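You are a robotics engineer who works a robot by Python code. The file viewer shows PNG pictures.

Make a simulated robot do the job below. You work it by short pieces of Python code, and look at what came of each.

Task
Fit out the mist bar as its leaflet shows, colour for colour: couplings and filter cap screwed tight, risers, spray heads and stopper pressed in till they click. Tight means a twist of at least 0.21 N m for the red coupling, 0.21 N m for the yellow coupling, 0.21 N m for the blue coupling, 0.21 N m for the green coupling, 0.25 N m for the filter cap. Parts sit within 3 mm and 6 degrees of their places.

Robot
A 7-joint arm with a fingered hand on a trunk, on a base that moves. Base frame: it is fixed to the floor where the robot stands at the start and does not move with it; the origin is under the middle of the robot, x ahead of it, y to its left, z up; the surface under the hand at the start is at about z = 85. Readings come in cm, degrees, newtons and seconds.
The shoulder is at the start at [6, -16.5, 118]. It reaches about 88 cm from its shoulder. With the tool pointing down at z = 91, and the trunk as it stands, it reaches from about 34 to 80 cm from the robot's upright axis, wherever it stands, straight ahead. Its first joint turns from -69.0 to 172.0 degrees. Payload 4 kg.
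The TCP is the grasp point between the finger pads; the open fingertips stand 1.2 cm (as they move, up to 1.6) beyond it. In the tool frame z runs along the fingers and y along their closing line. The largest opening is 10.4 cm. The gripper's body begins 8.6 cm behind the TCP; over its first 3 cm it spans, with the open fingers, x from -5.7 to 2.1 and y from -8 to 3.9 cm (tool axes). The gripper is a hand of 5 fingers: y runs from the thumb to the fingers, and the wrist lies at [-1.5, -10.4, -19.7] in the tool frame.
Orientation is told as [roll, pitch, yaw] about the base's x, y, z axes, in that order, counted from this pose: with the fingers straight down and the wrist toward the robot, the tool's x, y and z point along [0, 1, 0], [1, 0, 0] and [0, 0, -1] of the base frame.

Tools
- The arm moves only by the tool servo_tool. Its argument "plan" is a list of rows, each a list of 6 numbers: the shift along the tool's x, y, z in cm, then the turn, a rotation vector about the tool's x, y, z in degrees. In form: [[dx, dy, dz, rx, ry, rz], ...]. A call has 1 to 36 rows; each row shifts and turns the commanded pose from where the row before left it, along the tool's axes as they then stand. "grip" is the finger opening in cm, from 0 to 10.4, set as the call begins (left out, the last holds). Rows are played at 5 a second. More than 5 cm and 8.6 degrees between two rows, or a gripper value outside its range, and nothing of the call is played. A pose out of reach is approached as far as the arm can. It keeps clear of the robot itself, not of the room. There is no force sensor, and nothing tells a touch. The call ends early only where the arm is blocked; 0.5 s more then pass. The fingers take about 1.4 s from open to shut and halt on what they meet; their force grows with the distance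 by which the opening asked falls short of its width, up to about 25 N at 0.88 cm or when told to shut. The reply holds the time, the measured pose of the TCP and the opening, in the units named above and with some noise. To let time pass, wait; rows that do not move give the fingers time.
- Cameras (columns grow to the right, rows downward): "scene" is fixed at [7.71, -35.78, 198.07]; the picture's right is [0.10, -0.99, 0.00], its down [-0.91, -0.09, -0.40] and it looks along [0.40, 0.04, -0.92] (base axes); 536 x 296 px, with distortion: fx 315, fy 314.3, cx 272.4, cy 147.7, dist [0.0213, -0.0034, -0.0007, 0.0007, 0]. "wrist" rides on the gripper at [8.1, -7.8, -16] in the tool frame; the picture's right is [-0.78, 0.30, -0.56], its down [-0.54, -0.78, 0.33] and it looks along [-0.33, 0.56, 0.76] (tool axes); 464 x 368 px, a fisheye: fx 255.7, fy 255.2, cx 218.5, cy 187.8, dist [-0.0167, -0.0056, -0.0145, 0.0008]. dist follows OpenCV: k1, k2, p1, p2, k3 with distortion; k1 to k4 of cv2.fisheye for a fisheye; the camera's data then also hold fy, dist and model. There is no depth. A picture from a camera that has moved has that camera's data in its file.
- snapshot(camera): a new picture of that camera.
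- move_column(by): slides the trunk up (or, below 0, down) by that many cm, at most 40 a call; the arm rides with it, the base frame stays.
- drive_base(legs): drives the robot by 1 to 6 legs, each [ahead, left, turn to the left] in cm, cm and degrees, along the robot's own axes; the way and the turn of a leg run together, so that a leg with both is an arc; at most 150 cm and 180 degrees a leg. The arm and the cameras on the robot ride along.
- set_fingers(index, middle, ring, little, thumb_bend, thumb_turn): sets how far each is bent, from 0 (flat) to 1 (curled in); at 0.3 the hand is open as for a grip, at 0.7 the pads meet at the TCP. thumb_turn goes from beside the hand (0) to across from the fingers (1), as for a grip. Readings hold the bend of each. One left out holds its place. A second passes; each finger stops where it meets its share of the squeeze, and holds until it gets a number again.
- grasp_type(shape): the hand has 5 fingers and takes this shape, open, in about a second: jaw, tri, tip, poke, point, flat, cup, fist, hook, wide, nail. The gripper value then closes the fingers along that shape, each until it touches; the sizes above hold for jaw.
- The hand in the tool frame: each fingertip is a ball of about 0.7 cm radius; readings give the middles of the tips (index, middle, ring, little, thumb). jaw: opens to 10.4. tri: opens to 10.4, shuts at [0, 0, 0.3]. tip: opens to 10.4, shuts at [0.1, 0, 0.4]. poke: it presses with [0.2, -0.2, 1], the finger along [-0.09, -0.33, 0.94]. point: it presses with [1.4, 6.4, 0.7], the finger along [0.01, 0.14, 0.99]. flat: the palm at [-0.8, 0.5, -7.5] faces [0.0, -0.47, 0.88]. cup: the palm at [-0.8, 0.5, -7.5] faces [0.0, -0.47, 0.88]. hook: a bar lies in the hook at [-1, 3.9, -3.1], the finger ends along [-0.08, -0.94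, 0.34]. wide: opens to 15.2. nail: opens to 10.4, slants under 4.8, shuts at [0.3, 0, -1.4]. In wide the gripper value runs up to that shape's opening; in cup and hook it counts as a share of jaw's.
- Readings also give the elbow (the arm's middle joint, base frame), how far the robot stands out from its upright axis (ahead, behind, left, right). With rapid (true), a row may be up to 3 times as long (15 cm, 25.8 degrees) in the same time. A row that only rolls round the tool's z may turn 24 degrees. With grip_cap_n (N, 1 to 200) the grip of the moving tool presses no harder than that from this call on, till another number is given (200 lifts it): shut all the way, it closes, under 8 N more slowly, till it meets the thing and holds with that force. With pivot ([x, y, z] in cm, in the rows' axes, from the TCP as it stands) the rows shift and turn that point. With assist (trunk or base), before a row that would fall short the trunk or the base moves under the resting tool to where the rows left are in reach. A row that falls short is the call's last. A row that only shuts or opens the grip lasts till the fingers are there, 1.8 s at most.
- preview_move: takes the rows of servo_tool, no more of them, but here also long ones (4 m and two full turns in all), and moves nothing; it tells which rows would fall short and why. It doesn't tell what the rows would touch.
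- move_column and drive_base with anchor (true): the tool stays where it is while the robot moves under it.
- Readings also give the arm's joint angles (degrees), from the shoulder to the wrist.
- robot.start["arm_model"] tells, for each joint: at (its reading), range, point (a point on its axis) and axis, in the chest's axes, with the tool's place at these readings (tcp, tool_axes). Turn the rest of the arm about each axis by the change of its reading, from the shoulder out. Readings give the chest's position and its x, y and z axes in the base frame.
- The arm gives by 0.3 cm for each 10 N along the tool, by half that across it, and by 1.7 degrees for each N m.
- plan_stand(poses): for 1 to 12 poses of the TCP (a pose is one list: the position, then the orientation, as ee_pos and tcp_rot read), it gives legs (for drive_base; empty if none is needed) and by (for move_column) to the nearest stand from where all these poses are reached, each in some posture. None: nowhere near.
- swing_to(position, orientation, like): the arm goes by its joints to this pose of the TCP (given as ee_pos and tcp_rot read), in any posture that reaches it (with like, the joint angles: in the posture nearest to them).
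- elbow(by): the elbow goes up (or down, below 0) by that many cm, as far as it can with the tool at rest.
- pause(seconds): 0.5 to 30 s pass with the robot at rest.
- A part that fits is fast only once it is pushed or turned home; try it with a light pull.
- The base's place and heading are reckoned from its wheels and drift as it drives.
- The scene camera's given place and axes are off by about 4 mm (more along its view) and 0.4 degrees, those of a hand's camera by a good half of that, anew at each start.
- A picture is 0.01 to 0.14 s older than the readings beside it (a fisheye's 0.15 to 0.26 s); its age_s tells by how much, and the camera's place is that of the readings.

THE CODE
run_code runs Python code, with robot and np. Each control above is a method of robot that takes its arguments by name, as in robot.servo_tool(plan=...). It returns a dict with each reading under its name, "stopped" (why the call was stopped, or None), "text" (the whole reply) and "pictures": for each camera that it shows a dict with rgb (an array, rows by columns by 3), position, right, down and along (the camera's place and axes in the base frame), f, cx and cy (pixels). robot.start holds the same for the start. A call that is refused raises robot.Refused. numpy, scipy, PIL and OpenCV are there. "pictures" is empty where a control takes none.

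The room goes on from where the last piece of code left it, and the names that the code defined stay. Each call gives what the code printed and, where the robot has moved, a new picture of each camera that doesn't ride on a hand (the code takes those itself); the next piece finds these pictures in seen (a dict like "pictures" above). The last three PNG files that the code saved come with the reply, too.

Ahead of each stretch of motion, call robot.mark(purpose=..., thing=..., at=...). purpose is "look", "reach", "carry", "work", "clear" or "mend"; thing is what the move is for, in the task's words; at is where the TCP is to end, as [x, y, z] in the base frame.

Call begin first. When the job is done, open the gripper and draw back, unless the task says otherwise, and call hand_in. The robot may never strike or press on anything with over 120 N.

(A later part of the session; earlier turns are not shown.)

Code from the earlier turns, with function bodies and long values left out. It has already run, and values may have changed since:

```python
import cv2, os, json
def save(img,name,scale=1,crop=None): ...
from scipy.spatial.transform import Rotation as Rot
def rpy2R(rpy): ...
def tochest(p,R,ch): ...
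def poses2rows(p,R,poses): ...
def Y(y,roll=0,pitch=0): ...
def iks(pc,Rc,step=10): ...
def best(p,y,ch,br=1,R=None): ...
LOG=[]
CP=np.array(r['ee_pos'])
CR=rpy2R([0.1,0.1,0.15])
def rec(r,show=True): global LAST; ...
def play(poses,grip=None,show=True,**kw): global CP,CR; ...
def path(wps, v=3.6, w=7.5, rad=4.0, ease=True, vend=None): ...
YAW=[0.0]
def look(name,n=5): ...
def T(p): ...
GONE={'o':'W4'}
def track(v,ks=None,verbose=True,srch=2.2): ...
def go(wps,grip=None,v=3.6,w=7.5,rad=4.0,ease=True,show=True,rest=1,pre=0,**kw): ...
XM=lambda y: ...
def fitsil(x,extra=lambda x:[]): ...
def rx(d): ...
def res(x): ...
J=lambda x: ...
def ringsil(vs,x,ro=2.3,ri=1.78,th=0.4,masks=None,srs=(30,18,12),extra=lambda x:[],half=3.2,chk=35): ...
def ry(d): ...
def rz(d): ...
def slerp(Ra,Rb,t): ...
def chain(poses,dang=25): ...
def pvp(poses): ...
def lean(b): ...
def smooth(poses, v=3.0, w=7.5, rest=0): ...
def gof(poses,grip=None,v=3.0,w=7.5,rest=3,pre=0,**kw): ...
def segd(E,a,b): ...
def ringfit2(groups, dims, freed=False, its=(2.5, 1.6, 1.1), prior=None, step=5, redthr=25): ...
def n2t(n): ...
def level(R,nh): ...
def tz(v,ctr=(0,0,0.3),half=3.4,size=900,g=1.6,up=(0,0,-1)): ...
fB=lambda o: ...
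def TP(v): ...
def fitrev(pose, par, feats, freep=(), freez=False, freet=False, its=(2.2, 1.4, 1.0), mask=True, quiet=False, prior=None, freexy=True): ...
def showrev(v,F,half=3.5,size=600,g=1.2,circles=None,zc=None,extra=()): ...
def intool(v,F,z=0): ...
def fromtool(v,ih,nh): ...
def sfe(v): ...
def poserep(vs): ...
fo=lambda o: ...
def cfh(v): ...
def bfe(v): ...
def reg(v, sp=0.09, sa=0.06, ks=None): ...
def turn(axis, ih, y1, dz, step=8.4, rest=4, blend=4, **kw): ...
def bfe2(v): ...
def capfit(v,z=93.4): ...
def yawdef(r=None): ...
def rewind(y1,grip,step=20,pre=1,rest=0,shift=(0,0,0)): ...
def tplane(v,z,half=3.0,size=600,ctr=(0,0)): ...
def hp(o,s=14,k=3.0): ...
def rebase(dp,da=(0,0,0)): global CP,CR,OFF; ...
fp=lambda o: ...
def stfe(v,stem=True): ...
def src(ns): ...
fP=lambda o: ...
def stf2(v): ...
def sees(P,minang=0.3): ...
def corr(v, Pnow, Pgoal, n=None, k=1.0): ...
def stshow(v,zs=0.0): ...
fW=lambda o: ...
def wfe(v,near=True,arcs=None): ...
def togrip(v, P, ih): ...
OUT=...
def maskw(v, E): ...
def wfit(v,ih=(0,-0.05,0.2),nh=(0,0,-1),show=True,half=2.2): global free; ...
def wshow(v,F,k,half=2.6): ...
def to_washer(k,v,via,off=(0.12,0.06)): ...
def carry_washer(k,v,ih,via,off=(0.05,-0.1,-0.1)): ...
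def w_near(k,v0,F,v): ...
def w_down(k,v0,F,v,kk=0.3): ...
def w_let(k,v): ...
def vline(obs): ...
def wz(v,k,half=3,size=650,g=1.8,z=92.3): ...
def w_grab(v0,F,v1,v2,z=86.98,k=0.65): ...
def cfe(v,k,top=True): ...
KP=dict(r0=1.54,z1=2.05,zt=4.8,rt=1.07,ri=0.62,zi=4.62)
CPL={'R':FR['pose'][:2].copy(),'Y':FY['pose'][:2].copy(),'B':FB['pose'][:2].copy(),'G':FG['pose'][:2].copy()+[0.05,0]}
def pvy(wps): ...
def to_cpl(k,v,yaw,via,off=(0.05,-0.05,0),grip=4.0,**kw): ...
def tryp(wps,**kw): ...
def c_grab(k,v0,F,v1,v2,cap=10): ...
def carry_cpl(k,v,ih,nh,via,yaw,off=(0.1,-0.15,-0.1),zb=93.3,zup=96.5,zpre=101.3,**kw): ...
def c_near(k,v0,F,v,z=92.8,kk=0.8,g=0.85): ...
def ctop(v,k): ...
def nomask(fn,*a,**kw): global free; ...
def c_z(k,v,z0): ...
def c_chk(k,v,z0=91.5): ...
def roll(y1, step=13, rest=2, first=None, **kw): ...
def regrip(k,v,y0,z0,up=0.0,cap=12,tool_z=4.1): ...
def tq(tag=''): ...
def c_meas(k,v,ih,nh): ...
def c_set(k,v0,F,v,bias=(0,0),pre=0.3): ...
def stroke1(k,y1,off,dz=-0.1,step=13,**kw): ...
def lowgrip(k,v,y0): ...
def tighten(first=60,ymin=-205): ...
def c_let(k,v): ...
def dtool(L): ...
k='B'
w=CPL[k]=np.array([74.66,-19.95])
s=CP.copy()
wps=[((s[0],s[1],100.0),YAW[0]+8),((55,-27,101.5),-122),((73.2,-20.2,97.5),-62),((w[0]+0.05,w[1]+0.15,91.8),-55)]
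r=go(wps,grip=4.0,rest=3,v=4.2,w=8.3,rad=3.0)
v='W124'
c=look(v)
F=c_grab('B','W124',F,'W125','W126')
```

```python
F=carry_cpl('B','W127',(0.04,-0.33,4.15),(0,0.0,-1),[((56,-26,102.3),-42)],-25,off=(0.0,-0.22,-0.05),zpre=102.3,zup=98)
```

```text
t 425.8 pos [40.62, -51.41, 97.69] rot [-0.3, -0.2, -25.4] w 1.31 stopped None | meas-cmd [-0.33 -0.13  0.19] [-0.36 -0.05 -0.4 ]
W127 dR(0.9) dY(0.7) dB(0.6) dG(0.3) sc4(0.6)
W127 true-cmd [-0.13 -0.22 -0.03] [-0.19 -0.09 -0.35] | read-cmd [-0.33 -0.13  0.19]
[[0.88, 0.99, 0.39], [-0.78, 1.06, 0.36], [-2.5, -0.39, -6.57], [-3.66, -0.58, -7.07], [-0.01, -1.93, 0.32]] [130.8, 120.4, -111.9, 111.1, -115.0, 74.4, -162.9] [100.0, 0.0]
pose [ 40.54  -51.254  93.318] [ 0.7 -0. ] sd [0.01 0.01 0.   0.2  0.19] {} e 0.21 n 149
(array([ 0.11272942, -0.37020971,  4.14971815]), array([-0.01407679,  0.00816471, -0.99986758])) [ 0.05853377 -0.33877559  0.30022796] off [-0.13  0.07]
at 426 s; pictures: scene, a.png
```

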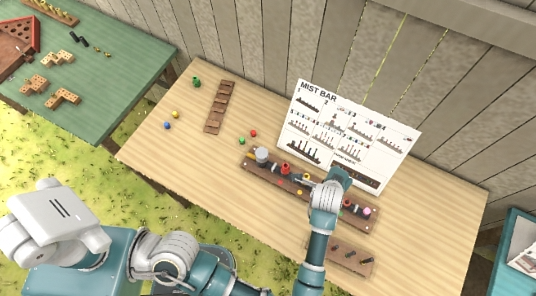

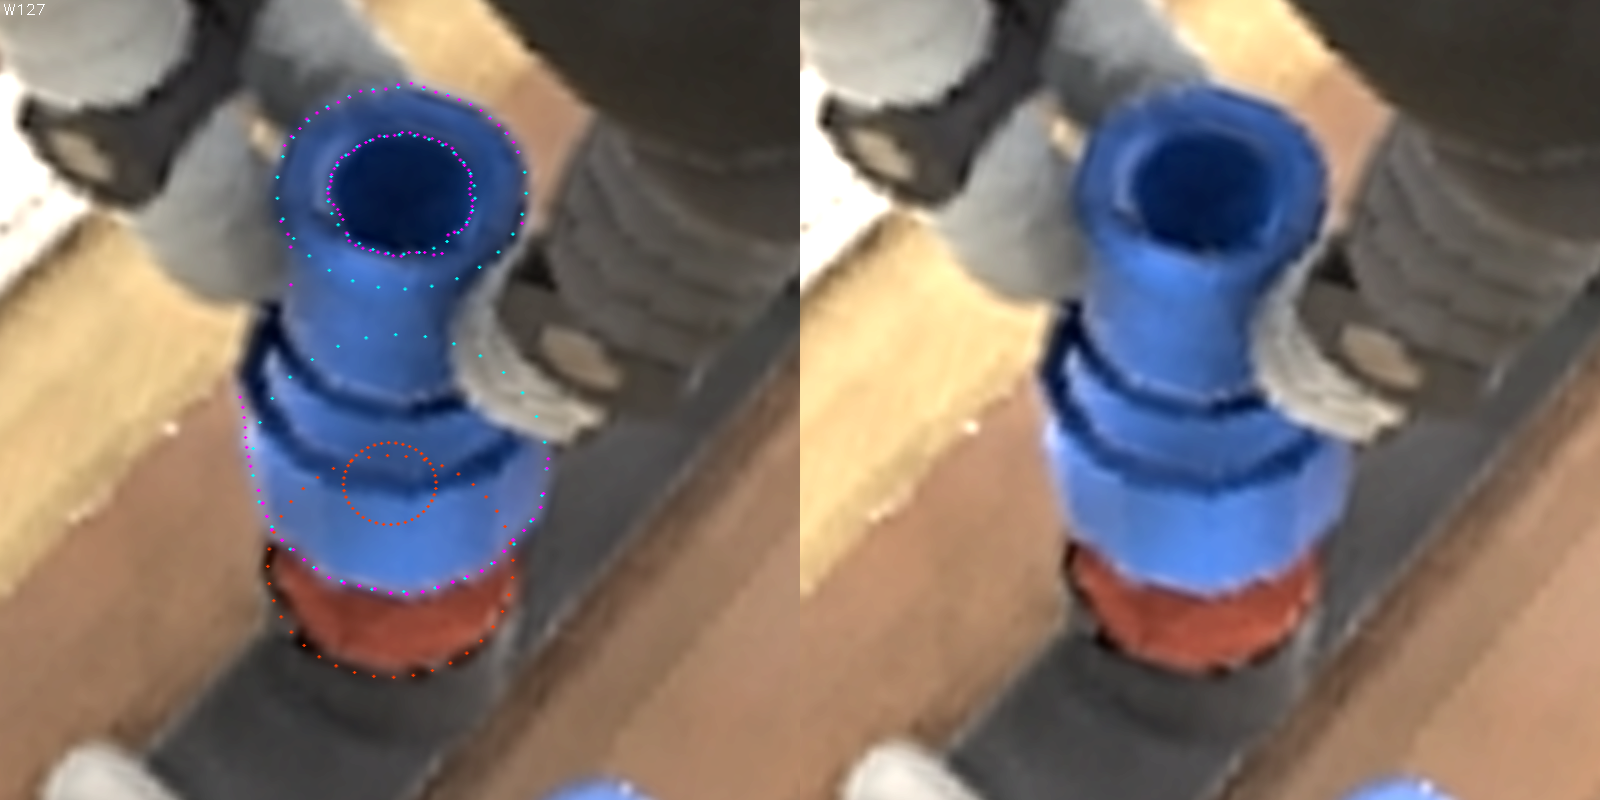

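```python
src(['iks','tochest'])
CH=np.array(LAST['chest position']); print(CH,LAST['elbow'])
for k in 'YBG':
  for dz in (0,8):
    out=[]
    for y in range(-90,-241,-30):
        b=best(np.r_[OUT[k],95.7],y,CH+[0,0,dz]); out.append('%d: %s'%(y,'none' if b is None else 'm%.0f j6=%.0f j4=%.0f ez=%.0f'%(b[0],b[1][5],b[1][3],b[2][2]+CH[2]+dz)))
    print(k,dz,' | '.join(out))
```

```text
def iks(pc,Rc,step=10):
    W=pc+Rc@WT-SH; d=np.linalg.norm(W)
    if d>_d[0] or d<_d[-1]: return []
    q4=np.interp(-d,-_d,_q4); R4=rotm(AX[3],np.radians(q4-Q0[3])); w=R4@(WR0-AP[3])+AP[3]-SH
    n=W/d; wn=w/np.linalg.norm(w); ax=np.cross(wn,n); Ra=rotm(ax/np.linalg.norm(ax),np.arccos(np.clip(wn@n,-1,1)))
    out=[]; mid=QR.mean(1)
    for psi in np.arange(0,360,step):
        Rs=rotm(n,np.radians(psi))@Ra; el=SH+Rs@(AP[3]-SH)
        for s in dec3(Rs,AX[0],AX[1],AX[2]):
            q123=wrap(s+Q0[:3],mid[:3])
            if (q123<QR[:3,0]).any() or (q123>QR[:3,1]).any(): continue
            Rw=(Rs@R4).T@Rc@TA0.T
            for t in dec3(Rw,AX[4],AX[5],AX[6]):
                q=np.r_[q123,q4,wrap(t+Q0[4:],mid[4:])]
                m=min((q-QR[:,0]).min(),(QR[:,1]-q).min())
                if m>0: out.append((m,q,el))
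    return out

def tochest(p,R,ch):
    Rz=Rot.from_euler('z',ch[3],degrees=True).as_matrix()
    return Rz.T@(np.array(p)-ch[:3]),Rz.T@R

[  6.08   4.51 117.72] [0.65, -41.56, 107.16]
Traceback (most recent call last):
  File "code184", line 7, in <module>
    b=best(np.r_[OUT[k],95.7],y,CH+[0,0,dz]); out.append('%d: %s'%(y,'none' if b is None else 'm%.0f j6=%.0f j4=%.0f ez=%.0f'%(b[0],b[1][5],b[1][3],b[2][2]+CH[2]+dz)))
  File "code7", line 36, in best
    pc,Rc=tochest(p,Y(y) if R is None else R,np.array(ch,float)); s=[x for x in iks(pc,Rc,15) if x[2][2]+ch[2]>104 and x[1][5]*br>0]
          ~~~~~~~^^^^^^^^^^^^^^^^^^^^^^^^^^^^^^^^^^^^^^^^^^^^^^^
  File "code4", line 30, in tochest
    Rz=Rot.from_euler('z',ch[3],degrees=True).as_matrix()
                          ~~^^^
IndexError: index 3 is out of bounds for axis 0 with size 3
at 426 s; pictures: none, as the robot has not moved
```

```python
CH=np.r_[6.3,4.65,117.9,0.15]
for k in 'RYBG':
  for dz in (0,-6,8):
    out=[]
    for y in range(-90,-241,-25):
        pc,Rc=tochest(np.r_[OUT[k],95.7],Y(y),CH+[0,0,dz,0]); s_=[x for x in iks(pc,Rc,5) if x[1][5]>0 and x[2][2]+CH[2]+dz>100]
        if not s_: out.append('%d: none'%y); continue
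        b=max(s_,key=lambda x:x[0]); out.append('%d: m%.0f j6=%.0f ez=%.0f'%(y,b[0],b[1][5],b[2][2]+CH[2]+dz))
    print(k,dz,' | '.join(out))
for y0 in (-25,):
    P=np.r_[OUT['B'],95.6]; ps=[(P,Y(y)) for y in np.arange(y0,-360,-12)]
    print(robot.preview_move(plan=poses2rows(CP,CR,ps))['text'].split('\nfing')[0])
    ps=[(P,Y(y)) for y in np.arange(y0,-300,-8)]
    print(robot.preview_move(plan=poses2rows(CP,CR,ps))['text'].split('\nfing')[0])
```

```text
R 0 -90: m24 j6=81 ez=133 | -115: m23 j6=90 ez=132 | -140: m20 j6=93 ez=132 | -165: m18 j6=95 ez=132 | -190: m20 j6=86 ez=130 | -215: m21 j6=94 ez=129 | -240: m25 j6=85 ez=130
R -6 -90: m24 j6=88 ez=128 | -115: m20 j6=94 ez=129 | -140: m17 j6=98 ez=129 | -165: m15 j6=100 ez=129 | -190: m20 j6=90 ez=128 | -215: m18 j6=97 ez=129 | -240: m23 j6=92 ez=126
R 8 -90: m21 j6=72 ez=139 | -115: m15 j6=77 ez=138 | -140: m14 j6=99 ez=130 | -165: m15 j6=66 ez=133 | -190: m21 j6=81 ez=132 | -215: m23 j6=92 ez=130 | -240: m25 j6=90 ez=126
Y 0 -90: m26 j6=74 ez=133 | -115: m27 j6=85 ez=132 | -140: m24 j6=90 ez=132 | -165: m23 j6=68 ez=130 | -190: m27 j6=86 ez=127 | -215: m21 j6=94 ez=129 | -240: m25 j6=90 ez=130
Y -6 -90: m26 j6=82 ez=128 | -115: m24 j6=89 ez=129 | -140: m20 j6=94 ez=130 | -165: m23 j6=72 ez=129 | -190: m26 j6=89 ez=126 | -215: m18 j6=97 ez=128 | -240: m20 j6=95 ez=128
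Y 8 -90: m29 j6=69 ez=138 | -115: m25 j6=75 ez=138 | -140: m19 j6=43 ez=134 | -165: m22 j6=63 ez=132 | -190: m28 j6=83 ez=129 | -215: m24 j6=91 ez=130 | -240: m21 j6=94 ez=131
B 0 -90: m31 j6=71 ez=131 | -115: m31 j6=84 ez=131 | -140: m28 j6=87 ez=132 | -165: m31 j6=68 ez=128 | -190: m30 j6=85 ez=127 | -215: m20 j6=94 ez=129 | -240: m20 j6=95 ez=130
B -6 -90: m32 j6=83 ez=123 | -115: m27 j6=88 ez=127 | -140: m26 j6=50 ez=130 | -165: m31 j6=72 ez=126 | -190: m27 j6=88 ez=126 | -215: m17 j6=98 ez=127 | -240: m15 j6=100 ez=128
B 8 -90: m34 j6=65 ez=136 | -115: m37 j6=78 ez=135 | -140: m27 j6=43 ez=131 | -165: m31 j6=66 ez=128 | -190: m31 j6=83 ez=128 | -215: m23 j6=92 ez=129 | -240: m18 j6=97 ez=130
G 0 -90: m38 j6=74 ez=125 | -115: m35 j6=78 ez=130 | -140: m36 j6=48 ez=127 | -165: m41 j6=71 ez=123 | -190: m28 j6=87 ez=125 | -215: m15 j6=100 ez=125 | -240: m7 j6=107 ez=124
G -6 -90: m35 j6=79 ez=121 | -115: m33 j6=31 ez=129 | -140: m35 j6=51 ez=126 | -165: m40 j6=75 ez=121 | -190: m25 j6=90 ez=125 | -215: m11 j6=104 ez=124 | -240: m3 j6=112 ez=122
G 8 -90: m41 j6=61 ez=134 | -115: m41 j6=72 ez=134 | -140: m36 j6=47 ez=127 | -165: m41 j6=71 ez=124 | -190: m29 j6=86 ez=126 | -215: m17 j6=98 ez=127 | -240: m9 j6=106 ez=125
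every row is in reach
every row is in reach
at 426 s; pictures: scene
```

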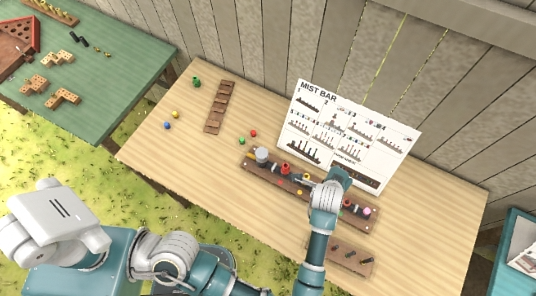

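```python
F=c_near('B','W127',F,'W128',kk=0.5,g=0.7)
if np.linalg.norm(F['pose'][:2]-OUT['B'])<0.2: F=c_set('B','W128',F,'W129',pre=0.33)
```

```text
t 426.9 pos [40.79, -51.43, 97.07] rot [-0.3, -0.2, -25.4] w 1.27 stopped None | meas-cmd [-0.25 -0.13  0.09] [ 0.01 -0.06 -0.4 ]
W128 dR(0.5) dY(0.8) dB(0.7) dG(0.8) sc4(0.8)
W128 true-cmd [-0.02 -0.19 -0.04] [ 0.11 -0.17 -0.31] | read-cmd [-0.25 -0.13  0.09]
pose [ 40.699 -51.29   92.793] [-0.5  0.7] sd [0.01 0.01 0.   0.21 0.19] {} e 0.29 n 149
(array([ 0.05383176, -0.39788834,  4.14976652]), array([ 0.00944153,  0.01208826, -0.99988236])) [ 0.09018164 -0.35134852  0.30021944] off [0.03 0.03]
t 428.6 pos [40.83, -51.5, 95.85] rot [-0.2, -0.3, -25.3] w 1.45 stopped None | meas-cmd [-0.19 -0.18  0.26] [ 0.06 -0.19 -0.3 ]
W129 dR(1.1) dY(1.3) dB(1.1) dG(1.0) sc4(0.8)
W129 true-cmd [-0.05 -0.16  0.23] [ 0.12 -0.33 -0.23] | read-cmd [-0.19 -0.18  0.26]
W129 bottom z 91.72 in tool [ 0.02 -0.37  4.1 ] e 0.43
yawdef -0.30 by cam -0.23 [0.92, 0.87, 0.48] [-0.87, 0.94, 0.29] [0.13, -1.87, 0.29] [129.7, 120.7, -114.3, 110.5, -115.9, 71.0, -162.5]
at 429 s; pictures: scene, a.png
```

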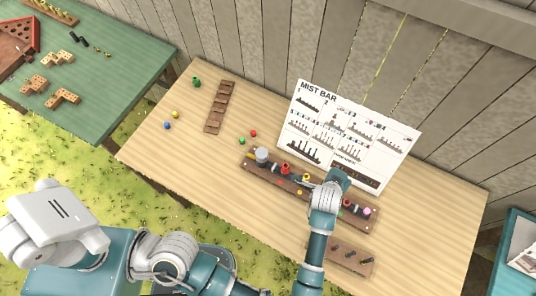

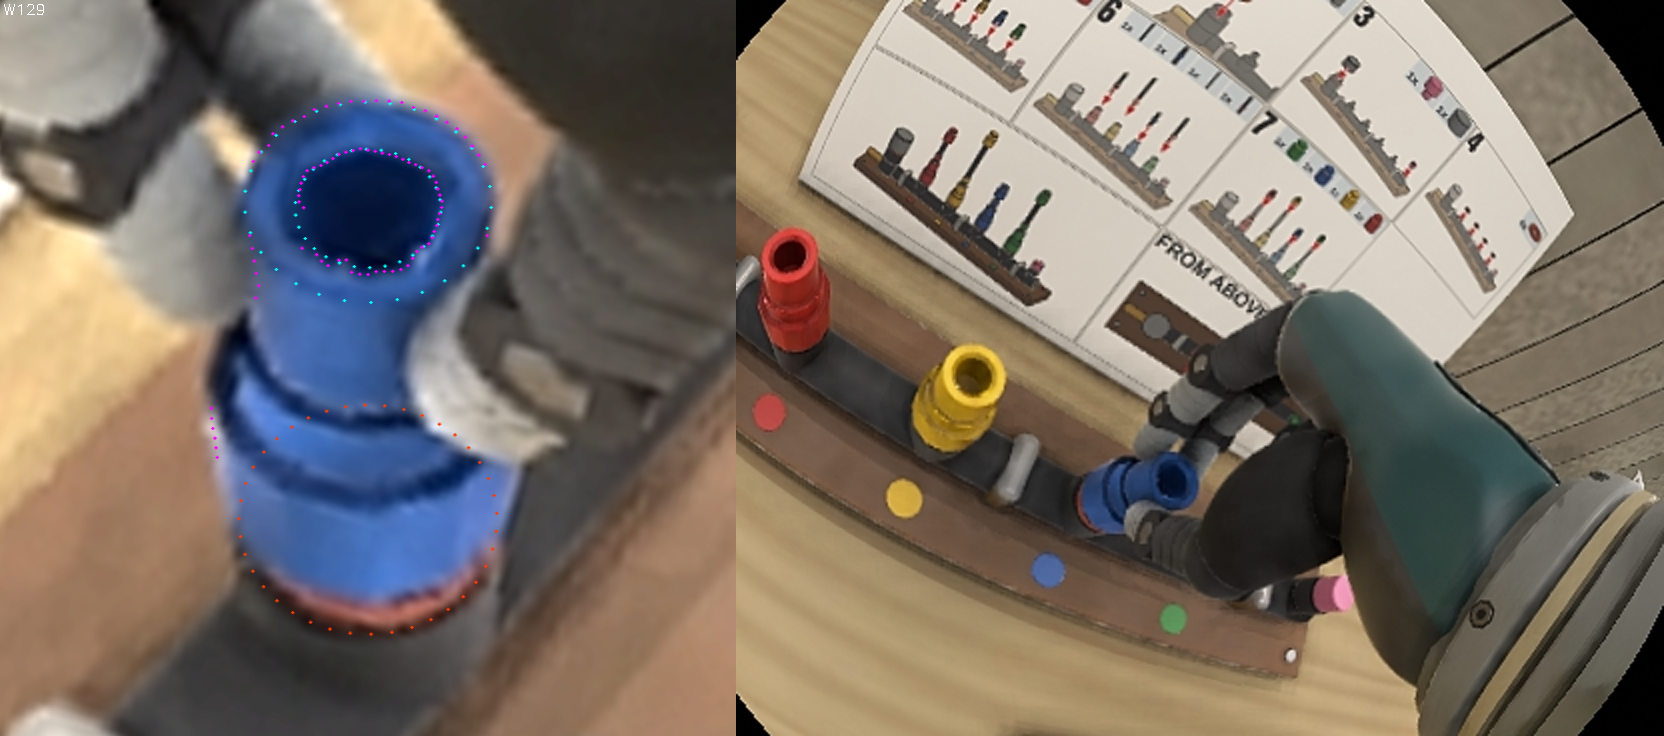

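```python
robot.mark(purpose='work',thing='blue coupling',at=[40.67,-51.32,95.2])
AXC=OUT['B']-np.array([-0.04,-0.19]); IH=np.array([0.04,-0.35])
r=turn(AXC,IH,-195,-0.02,rest=0,step=8.5); print(r['joint angles'],r['elbow'])
r=turn(AXC,IH,-360,-0.03,rest=2,step=8.5)
F=c_chk('B','W130',91.55)
```

```text
t 433.1 pos [40.34, -51.23, 95.76] rot [0.1, -0.1, 164.8] w 1.44 stopped None | meas-cmd [-0.04 -0.23  0.19] [-0.07  0.12 -0.2 ]
[125.3, 77.5, -139.0, 71.1, -75.5, 115.7, 5.1] [20.07, -44.32, 121.62]
t 437.8 pos [40.97, -51.31, 95.6] rot [0.1, -0.1, -0.3] w 1.32 stopped None | meas-cmd [-0.09 -0.14  0.06] [ 0.1 -0.1 -0.3]
W130 sc2(0.9) hR(1.1) dR(0.6) dY(0.7) dB(1.2) dG(1.8)
W130 true-cmd [-0.04 -0.15  0.11] [-0.02 -0.01  0.04] | read-cmd [-0.09 -0.14  0.06]
W130 bottom z 91.53 in tool [ 0.   -0.35  4.11] e 0.38
yawdef -0.30 by cam 0.04 [0.92, 0.88, 0.42] [-0.9, 0.88, 0.36] [-0.1, -1.95, 0.33] [112.5, 116.3, -105.4, 101.7, -89.5, 60.7, 164.7]
at 438 s; pictures: scene, a.png
```

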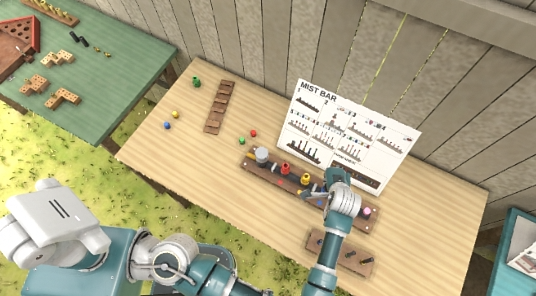

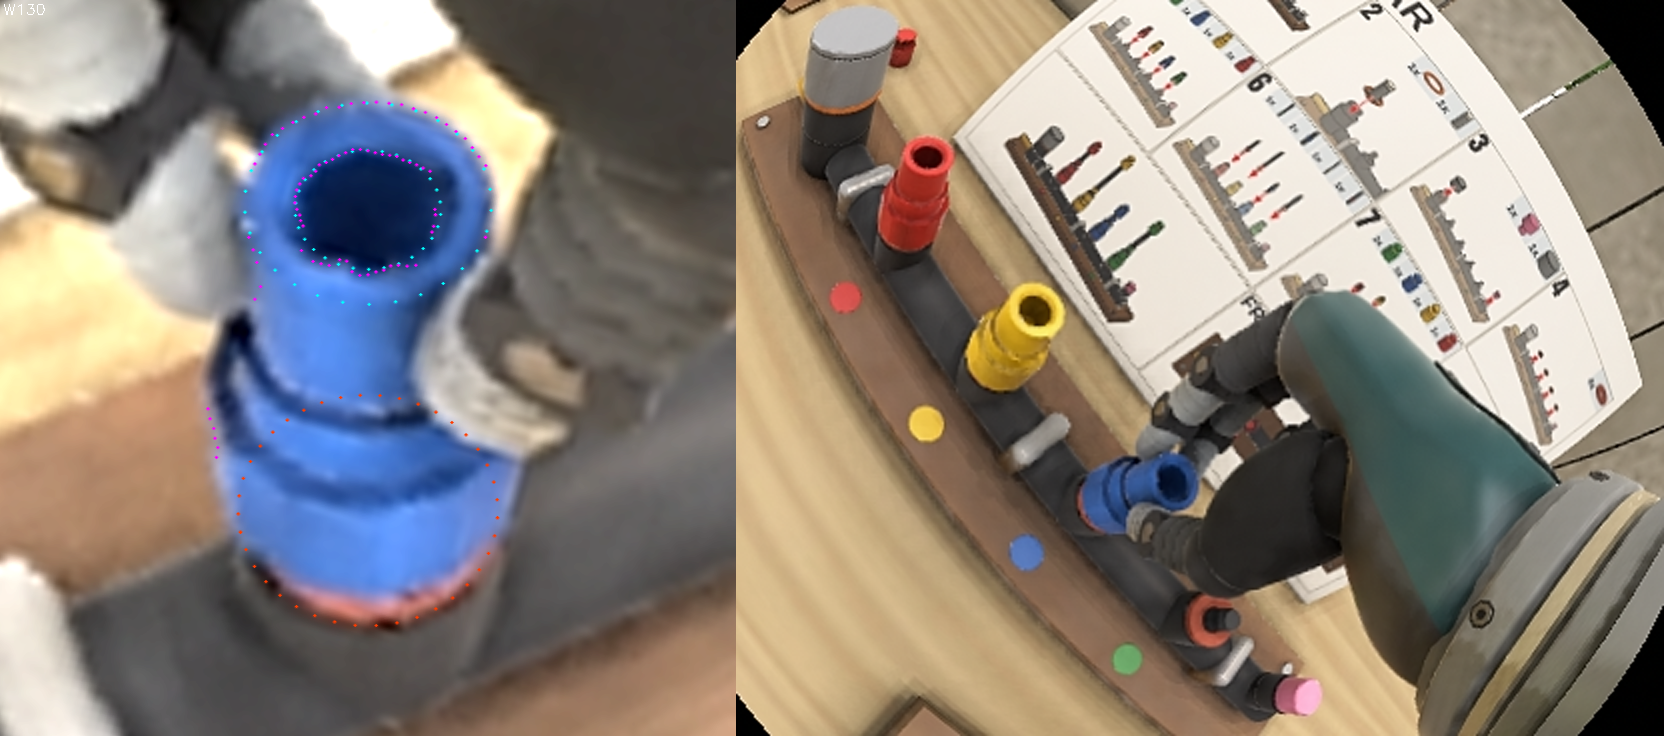

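```python
def regrip(k,v,y0,z0,up=0.0,cap=10,tool_z=4.1,axc=None):
    sh=np.r_[(axc-CP[:2]) if axc is not None else (0,0),up]
    rewind(y0,3.3,step=22,pre=2,rest=2,shift=sh)
    c=look(v,4); track(v,srch=3); reg(v); poserep([v]); F=c_z(k,v,z0); ih=intool(v,F,0)[0]
    assert np.abs(ih[:2]).max()<0.4 and abs(ih[2]-tool_z)<0.35
    d=CR@np.array([ih[0]-0.0,ih[1]-0.02,ih[2]-tool_z])*0.6; print('shift',np.round(d,2))
    r=play([(CP+d,CR)]*3,grip=0,grip_cap_n=cap,show=False); tq('grip'); return F
F=regrip('B','W131',-24,91.53,up=0.12,axc=AXC)
r=roll(-363,step=12,rest=2,first=(0,0,-0.15))
F=c_chk('B','W132',91.38); tq()
```

```text
t 443.1 pos [40.65, -51.37, 95.82] rot [-0.3, -0.6, -24.1] w 3.26 stopped None | meas-cmd [-0.06 -0.24  0.16] [-0.52 -0.43 -0.1 ]
W131 dR(1.5) dY(1.7) dB(2.0) dG(1.8) sc4(1.0)
W131 true-cmd [-0.02 -0.31  0.09] [-0.33 -0.55 -0.16] | read-cmd [-0.06 -0.24  0.16]
W131 bottom z 91.51 in tool [ 0.11 -0.11  4.23] e 0.89
shift [-0.05  0.09 -0.08]
grip yaw -24 def -0.30 cam -0.27 tool off [-0.29  0.06 -0.2 ] w 1.35 [[0.82, 1.31, 0.54], [-0.8, 1.55, 0.41], [-0.04, -1.79, 0.36]]
t 450.7 pos [40.48, -51.18, 95.56] rot [-0.2, -0.2, -2.9] w 1.32 stopped None | meas-cmd [-0.18 -0.14  0.13] [-0.21 -0.19  0.1 ]
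W132 dR(0.4) dY(0.8) dB(0.7) dG(0.9) sc3(0.9)
W132 true-cmd [ 0.09 -0.22  0.02] [-0.33 -0.28  0.17] | read-cmd [-0.18 -0.14  0.13]
W132 bottom z 91.39 in tool [-0.04 -0.1   4.06] e 0.31
yawdef 0.10 by cam 0.17 [0.82, 1.23, 0.48] [-0.85, 1.4, 0.51] [-0.06, -1.74, 0.28] [112.9, 117.5, -105.3, 103.7, -92.5, 60.7, 168.5]
 yaw -363 def 0.10 cam 0.15 tool off [-0.15 -0.18 -0.13] w 1.32 [[0.82, 1.23, 0.48], [-0.85, 1.4, 0.51], [-0.06, -1.74, 0.28]]
at 451 s; pictures: scene, a.png
```

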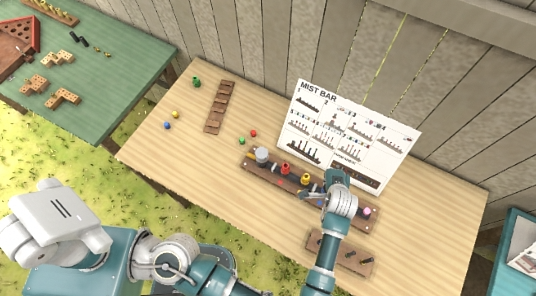

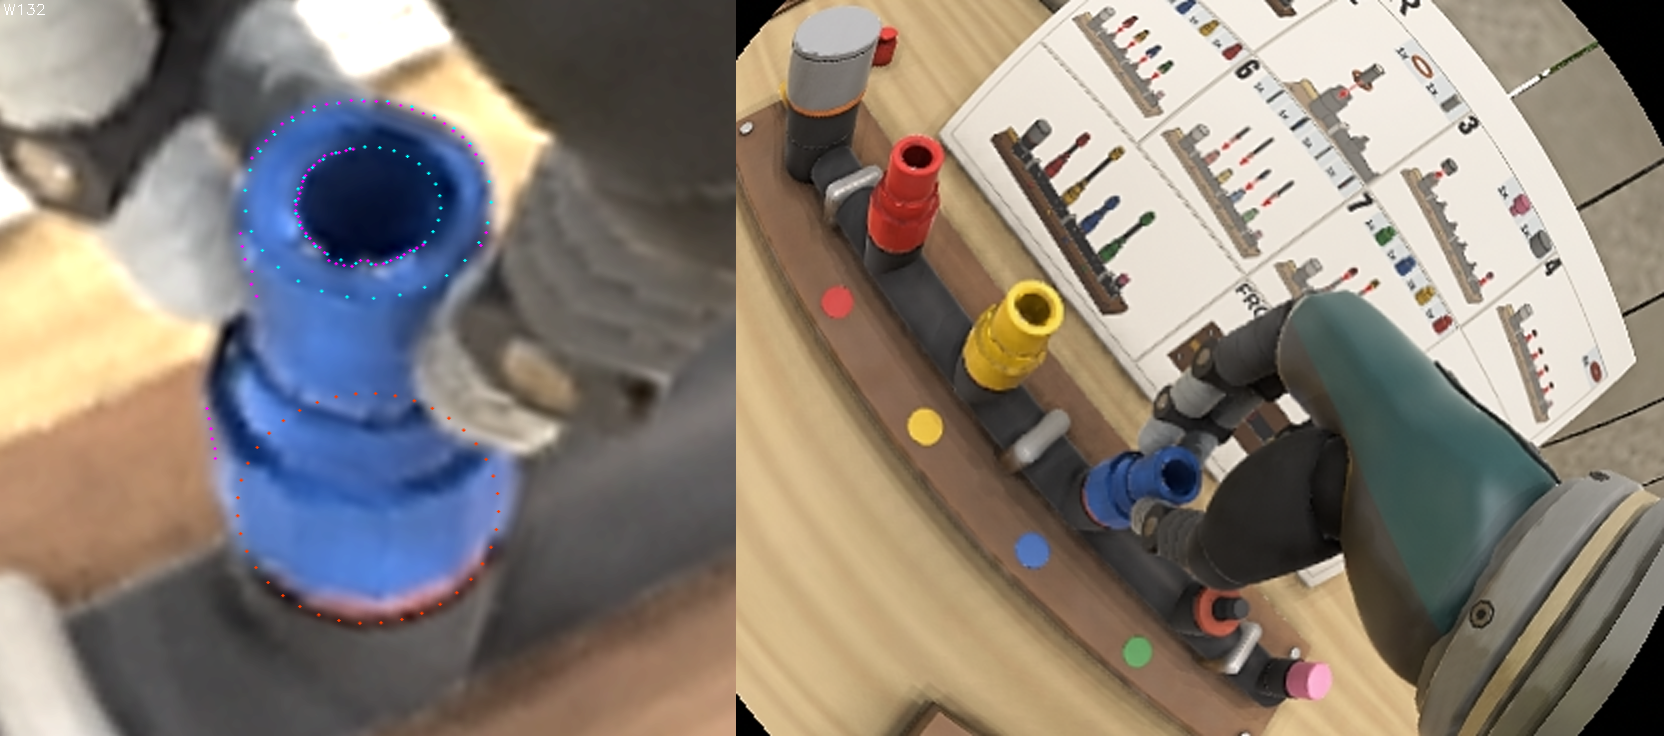

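```python
F=regrip('B','W133',-23,91.38,up=0.0)
r=roll(-364,step=12,rest=2,first=(0,0,-0.15))
F=c_chk('B','W134',91.22); tq()
```

```text
t 456.3 pos [40.49, -51.26, 95.62] rot [0.1, -0.2, -23.2] w 3.19 stopped None | meas-cmd [-0.17 -0.22  0.19] [ 0.01 -0.22 -0.2 ]
W133 dR(0.8) dY(1.0) dB(1.1) dG(1.1) sc4(0.7)
W133 true-cmd [-0.03 -0.35  0.08] [-0.04 -0.32 -0.09] | read-cmd [-0.17 -0.22  0.19]
W133 bottom z 91.36 in tool [ 0.07 -0.02  4.15] e 0.16
shift [-0.01  0.05 -0.03]
grip yaw -23 def -0.30 cam -0.25 tool off [-0.3  -0.11  0.01] w 1.36 [[0.8, 1.42, 0.4], [-0.85, 1.61, 0.32], [0.03, -1.43, 0.22]]
t 464.6 pos [40.5, -51.32, 95.32] rot [0.2, 0.1, -4.3] w 1.32 stopped None | meas-cmd [-0.16 -0.33  0.07] [ 0.21  0.09 -0.3 ]
W134 dR(0.8) dY(0.9) dB(0.9) dG(1.6)
W134 true-cmd [-0.07 -0.24 -0.02] [ 0.3   0.17 -0.1 ] | read-cmd [-0.16 -0.33  0.07]
W134 bottom z 91.21 in tool [-0.11  0.1   4.03] e 0.29
yawdef -0.30 by cam -0.10 [0.83, 1.31, 0.31] [-0.95, 1.51, 0.38] [0.03, -1.43, 0.22] [112.2, 117.5, -105.9, 103.7, -93.0, 59.9, 170.3]
 yaw -364 def -0.30 cam -0.22 tool off [-0.34 -0.14 -0.07] w 1.32 [[0.83, 1.31, 0.31], [-0.95, 1.51, 0.38], [0.03, -1.43, 0.22]]
at 465 s; pictures: scene, a.png
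```

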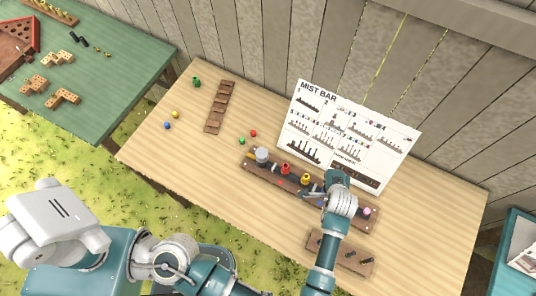

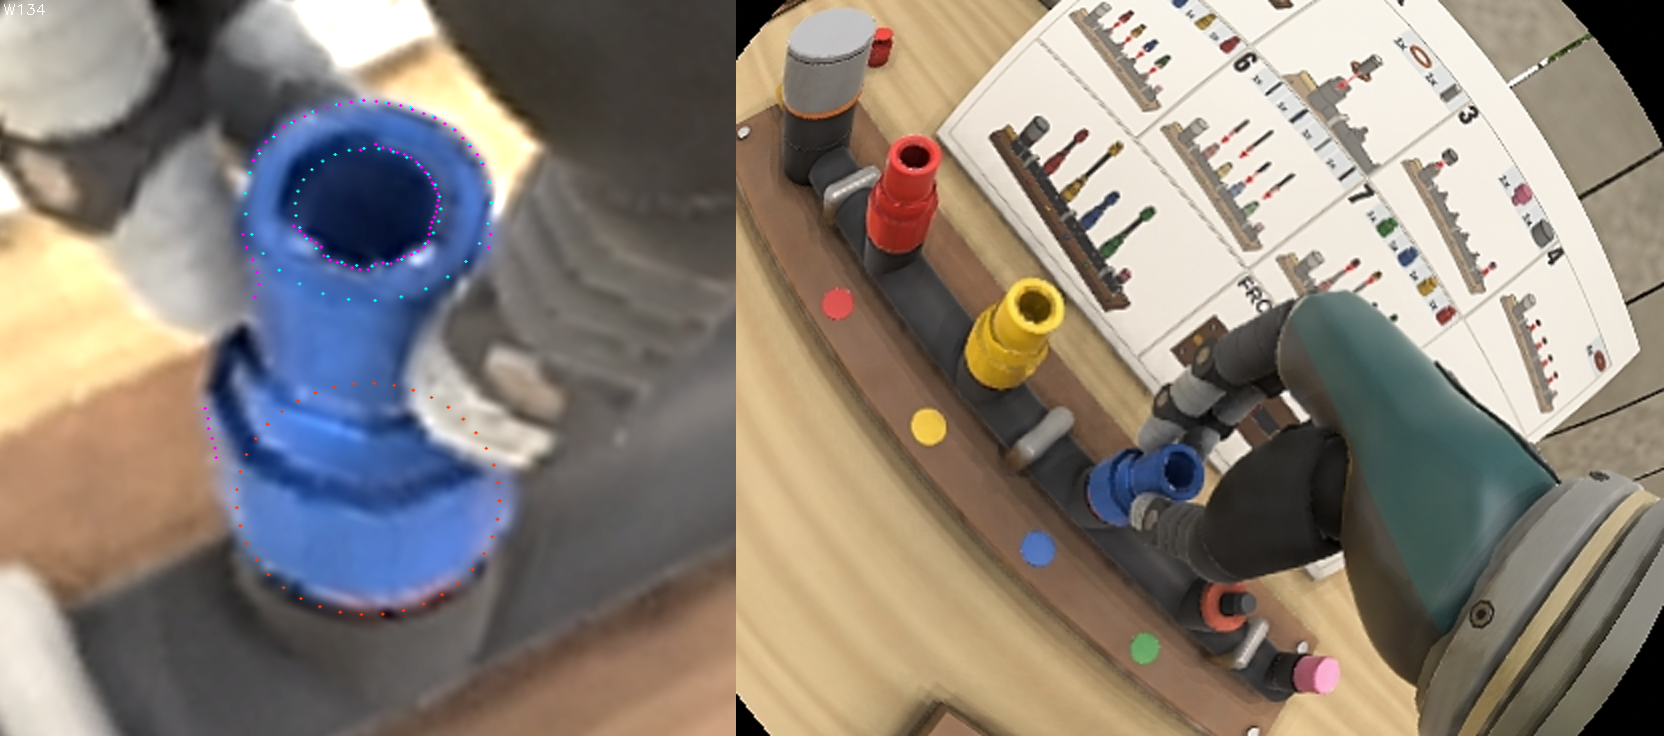

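```python
def tighten(first=100,ymin=-225):
    a=first; base=yawdef()
    while YAW[0]-a>=ymin:
        roll(YAW[0]-a,step=12 if a>20 else 8,rest=1,show=False); d=tq(); tx=LAST['fingertips'][4][0]
        if tx<-0.47 or (d-base>0.85 and tx<-0.3): return True
        a=30 if tx>-0.2 else 18
    return False
if lowgrip('B','W135',-23): print(tighten())
```

```text
t 469.9 pos [40.67, -51.28, 95.23] rot [-0.5, -0.2, -23.0] w 4.47 stopped None | meas-cmd [ 0.01 -0.29 -0.02] [-0.54  0.01 -0.  ]
t 471.4 pos [40.51, -51.22, 92.53] rot [-0.3, -0.2, -23.2] w 4.47 stopped None | meas-cmd [-0.15 -0.23  0.06] [-0.35 -0.07 -0.2 ]
W135 dR(0.7) dY(0.5) dB(0.2) sc4(0.3)
W135 true-cmd [-0.09 -0.26  0.01] [-0.28 -0.14 -0.14] | read-cmd [-0.15 -0.23  0.06]
W135 bottom z 91.19 in tool [-0.02  0.12  1.28] e 0.25
grip yaw -23 def -0.20 cam -0.17 tool off [-0.28 -0.09 -0.11] w 2.46 [[0.91, 1.77, 0.45], [-0.77, 1.81, 0.36], [0.06, -2.23, 0.35]]
 yaw -123 def -0.20 cam -0.21 tool off [ 0.05  0.28 -0.13] w 2.3 [[0.92, 1.63, 0.4], [-0.83, 1.9, 0.36], [-0.16, -2.05, 0.29]]
 yaw -153 def 0.10 cam 0.12 tool off [0.42 0.21 0.08] w 2.29 [[0.88, 1.62, 0.38], [-0.76, 1.95, 0.41], [-0.28, -2.02, 0.32]]
 yaw -171 def 0.60 cam 0.68 tool off [0.4  0.09 0.08] w 2.29 [[1.07, 1.68, 0.3], [-0.93, 1.88, 0.37], [-0.29, -1.95, 0.24]]
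 yaw -189 def 0.50 cam 0.46 tool off [-0.03  0.09 -0.07] w 2.26 [[0.84, 1.92, 0.41], [-1.02, 1.43, 0.41], [0.0, -2.02, 0.22]]
 yaw -219 def 0.80 cam 0.78 tool off [-0.33 -0.02 -0.06] w 2.09 [[0.99, 1.96, 0.36], [-0.92, 1.24, 0.22], [-0.47, -1.84, 0.28]]
True
at 480 s; pictures: scene, a.png
```

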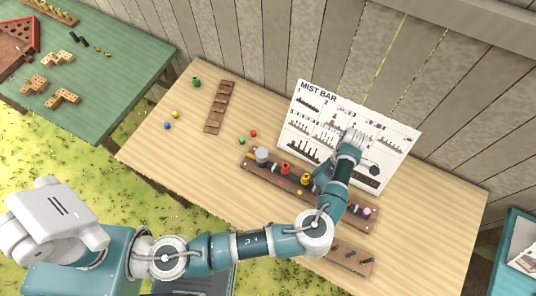

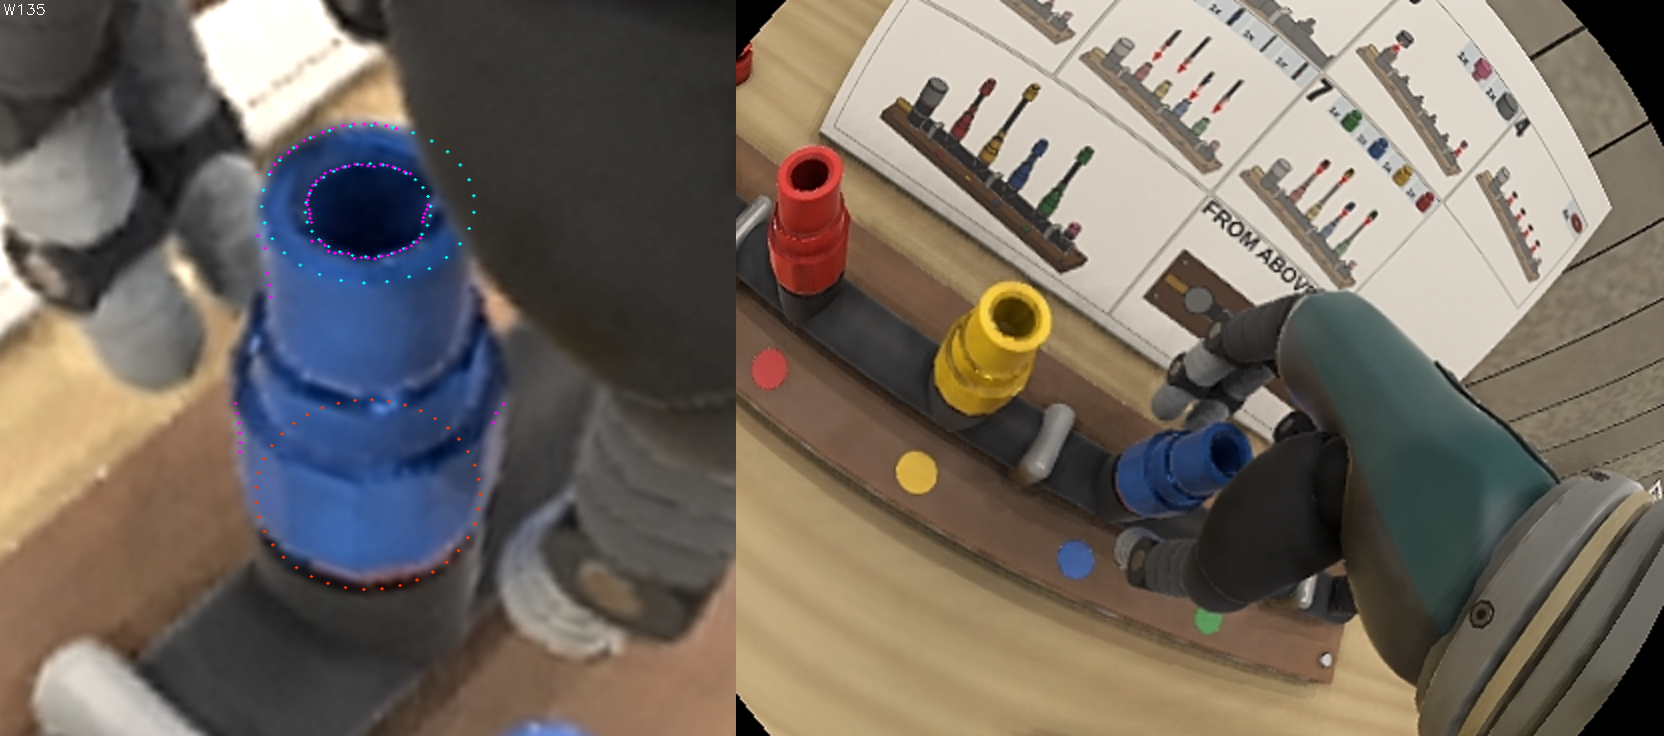

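```python
c_let('B','W136')
```

```text
open yaw -219 def -0.20 cam -0.11 tool off [ 0.21 -0.05 -0.04] w 4.16 [[0.87, 2.84, 0.39], [-0.91, 2.8, 0.36], [-0.12, -2.86, 0.38]]
W136 dB(0.8) sc4(0.9)
W136 true-cmd [ 0.18 -0.13 -0.1 ] [ 0.01 -0.03 -0.1 ] | read-cmd [-0.1  -0.19  0.04]
W136 bottom z 91.18 in tool [0.26 0.06 1.25] e 0.32
at 483 s; pictures: scene, a.png
```

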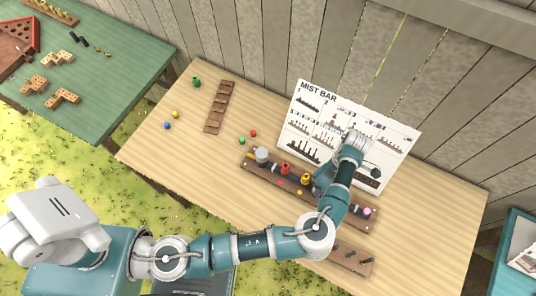

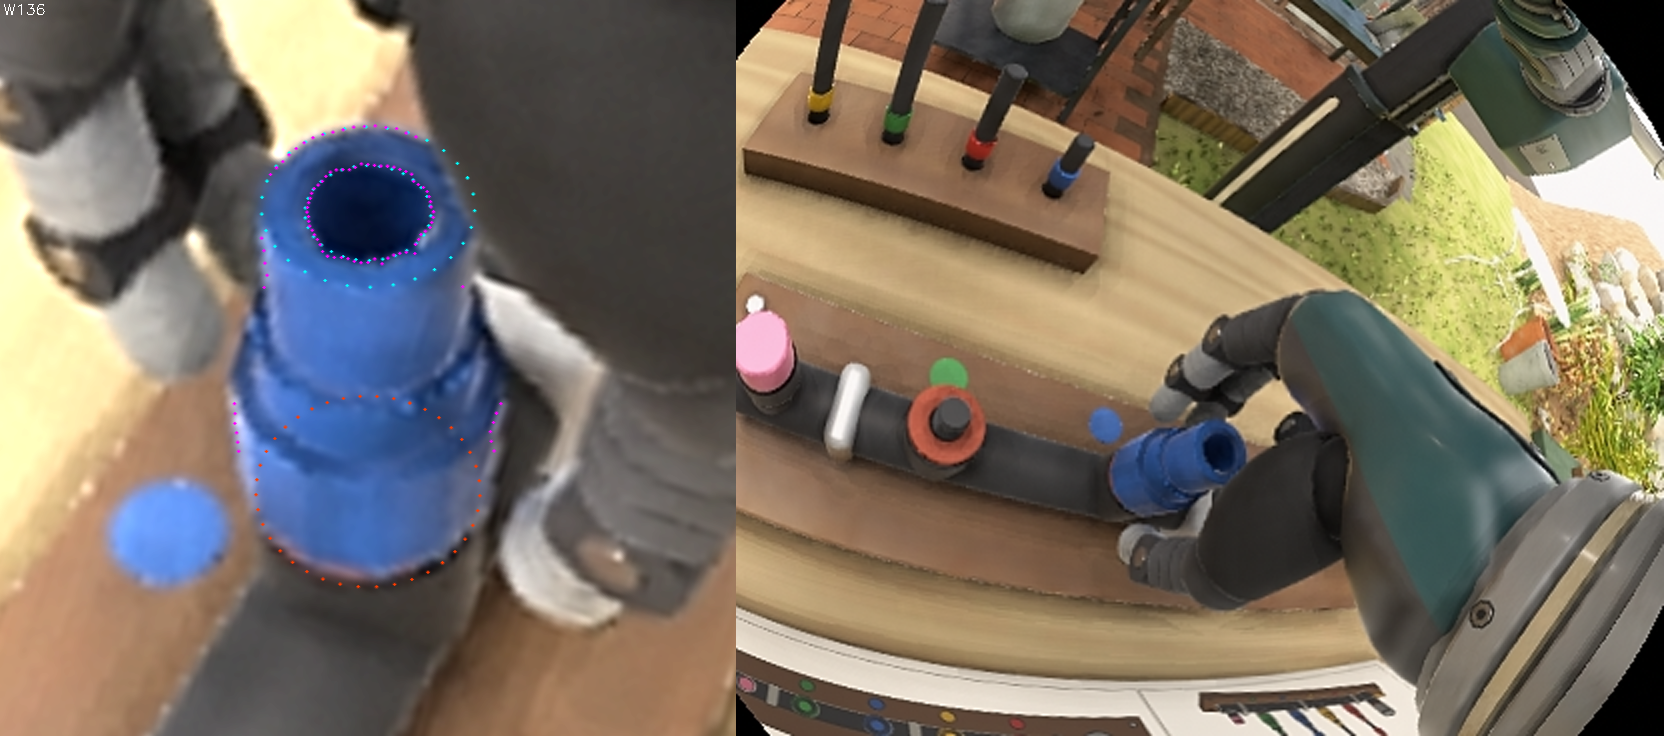

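```python
k='G'; w=CPL[k]=np.array([84.2,4.35]); s=CP.copy(); robot.mark(purpose='reach',thing='green coupling',at=[84.2,4.35,89.2])
wps=[((s[0],s[1],100.0),YAW[0]+10),((54,-26,102),-125),((82.5,3.2,97.5),-22),((w[0]+0.0,w[1]+0.1,91.8),-14)]
print(tryp(wps))
r=go(wps,grip=4.0,rest=3,v=4.2,w=8.3,rad=3.0)
v='W137'; c=look(v); track(v,srch=3); reg(v); poserep([v])
F=fitrev(np.r_[w,85,0,0],KP,cfe(v,k),its=(4,2.5,1.5,1)); print(intool(v,F,3.85),r['fingertips'],r['joint angles'])
save(np.hstack([showrev(v,F,4.0,736,1.4),cv2.resize(c['rgb'],None,fx=2,fy=2,interpolation=cv2.INTER_CUBIC)]),'a.png')
```

```text
('would fall short: row 2, 3, 28, 29, 30 (row 2: joint 3, 6 at its end (1 is at the shoulder); short by 0.8 cm a', 30)
Traceback (most recent call last):
  File "code192", line 4, in <module>
    r=go(wps,grip=4.0,rest=3,v=4.2,w=8.3,rad=3.0)
  File "code27", line 5, in go
    if not pv['text'].startswith('every row is in reach'): raise RuntimeError(pv['text'])
                                                           ^^^^^^^^^^^^^^^^^^^^^^^^^^^^^^
RuntimeError: would fall short: row 2, 3, 25, 26, 27 (row 2: joint 3, 6 at its end (1 is at the shoulder); short by 1.1 cm and 2.0 degrees; another posture of the arm reaches the last pose; with assist the robot looks for a place from which the rows are in reach)
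fingertips at the last pose, as now bent (base frame): [[87.2, 4.3, 91.4], [86.8, 2.5, 91.4], [83.0, 1.8, 97.4], [82.6, 0.8, 98.0], [81.5, 4.7, 91.5]]
at 483 s; pictures: scene
```

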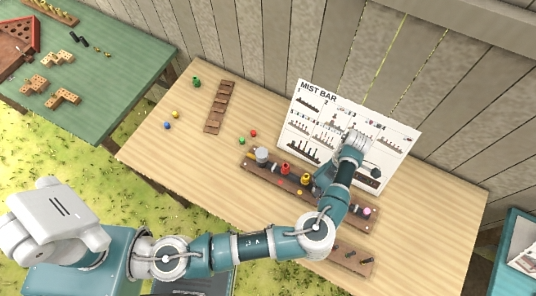

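```python
print(LAST['joint angles'],LAST['elbow'])
def pv2(ps): return robot.preview_move(plan=poses2rows(CP,CR,ps))['text'].split('\nfingertips')[0][:200]
def tryp(wps,w=7.5,v=4.2,rad=3.5):
    ps,y=path(wps,v,w,rad,True); return (pv2(ps) if len(ps)<=36 else 'long'),len(ps)
for ya,yb,yc in [(-150,-95,0),(-120,-75,0),(-90,-60,0),(-150,-95,8),(-120,-75,-6)]:
    wps=[((s[0],s[1],94.0),(YAW[0]+ya)/2),((s[0],s[1],100.0),ya),((54,-26,102),yb),((82.3,3.0,96.5),yc-6),((w[0]+0.0,w[1]+0.1,91.8),yc)]
    print(ya,yb,yc,tryp(wps,8.3,rad=3))
```

```text
[99.3, 79.5, -112.8, 62.5, -68.6, 113.1, 22.6] [20.42, -44.5, 118.55]
-150 -95 0 ('would fall short: row 7, 8, 9, 26, 27, 28, 29 (row 7: joint 3, 6 at its end (1 is at the shoulder); short by 0.4 cm and 2.0 degrees; another posture of the arm reaches the last pose; with assist the r', 29)
-120 -75 0 ('would fall short: row 10, 11, 12, 28, 29, 30, 31 (row 10: joint 3, 6 at its end (1 is at the shoulder); short by 0.8 cm and 5.0 degrees; another posture of the arm reaches the last pose; with assist t', 31)
-90 -60 0 ('every row is in reach', 35)
-150 -95 8 ('would fall short: row 7, 8, 9, 27, 28, 29, 30 (row 7: joint 3, 6 at its end (1 is at the shoulder); short by 0.4 cm and 2.0 degrees; another posture of the arm reaches the last pose; with assist the r', 30)
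-120 -75 -6 ('would fall short: row 10, 11, 12, 28, 29, 30, 31 (row 10: joint 3, 6 at its end (1 is at the shoulder); short by 0.8 cm and 5.0 degrees; another posture of the arm reaches the last pose; with assist t', 31)
at 483 s; pictures: scene
```

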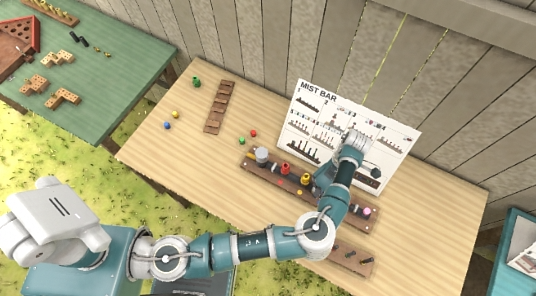

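```python
def planroll(y1,step=22):
    y0=YAW[0]; n=int(np.ceil(abs(y1-y0)/step+0.5)); wt=np.ones(n); wt[0]=0.5
    return [(CP.copy(),rz((y1-y0)*t)@CR) for t in np.cumsum(wt)/wt.sum()]
def roll_go(y1,wps,grip=None,rest=3,v=4.2,w=8.0,rad=3.0,dry=False,**kw):
    global CP,CR
    ps0=planroll(y1); sv=(CP.copy(),CR.copy(),YAW[0]); CP,CR=ps0[-1]; YAW[0]=y1
    try: ps1,y=path(wps,v,w,rad,True)
    finally: CP,CR=sv[:2]; YAW[0]=sv[2]
    ps=ps0+ps1+[ps1[-1]]*rest; t=pv2(ps); print(len(ps),t)
    if dry or not t.startswith('every'): return None
    r=play(ps,grip,**kw); YAW[0]=y; return r
wps=[((s[0],s[1],100.0),-88),((54,-26,102),-58),((82.3,3.0,96.5),-7),((w[0]+0.0,w[1]+0.1,91.8),-2)]
r=roll_go(-100,wps,grip=4.2)
if r:
    v='W137'; c=look(v); track(v,srch=3); reg(v); poserep([v])
    F=fitrev(np.r_[w,85,0,0],KP,cfe(v,k),its=(4,2.5,1.5,1)); print(intool(v,F,3.85),r['fingertips'],r['joint angles'])
    save(np.hstack([showrev(v,F,4.0,736,1.4),cv2.resize(c['rgb'],None,fx=2,fy=2,interpolation=cv2.INTER_CUBIC)]),'a.png')
```

```text
30 every row is in reach
t 489.0 pos [83.99, 4.06, 91.86] rot [0.0, -0.2, -2.2] w 4.16 stopped None | meas-cmd [-0.21 -0.39  0.06] [-0.01 -0.2  -0.2 ]
W137 
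W137 true-cmd [ 0.03 -0.29  0.03] [ 0.09 -0.23 -0.25] | read-cmd [-0.21 -0.39  0.06]
pose [84.268  4.437 85.   ] [0. 0.] sd [0.01 0.01 0.   0.   0.  ] {} e 0.24 n 86
(array([0.26832827, 0.01457408, 2.97827077]), array([ 0.0016551 ,  0.00397425, -0.99999073])) [[0.87, 2.84, 0.39], [-0.91, 2.8, 0.36], [-2.47, -0.62, -5.55], [-3.68, -0.77, -6.24], [-0.12, -2.86, 0.38]] [88.7, 6.5, -102.2, 41.9, -109.0, 52.8, -131.6]
at 489 s; pictures: scene, a.png
```

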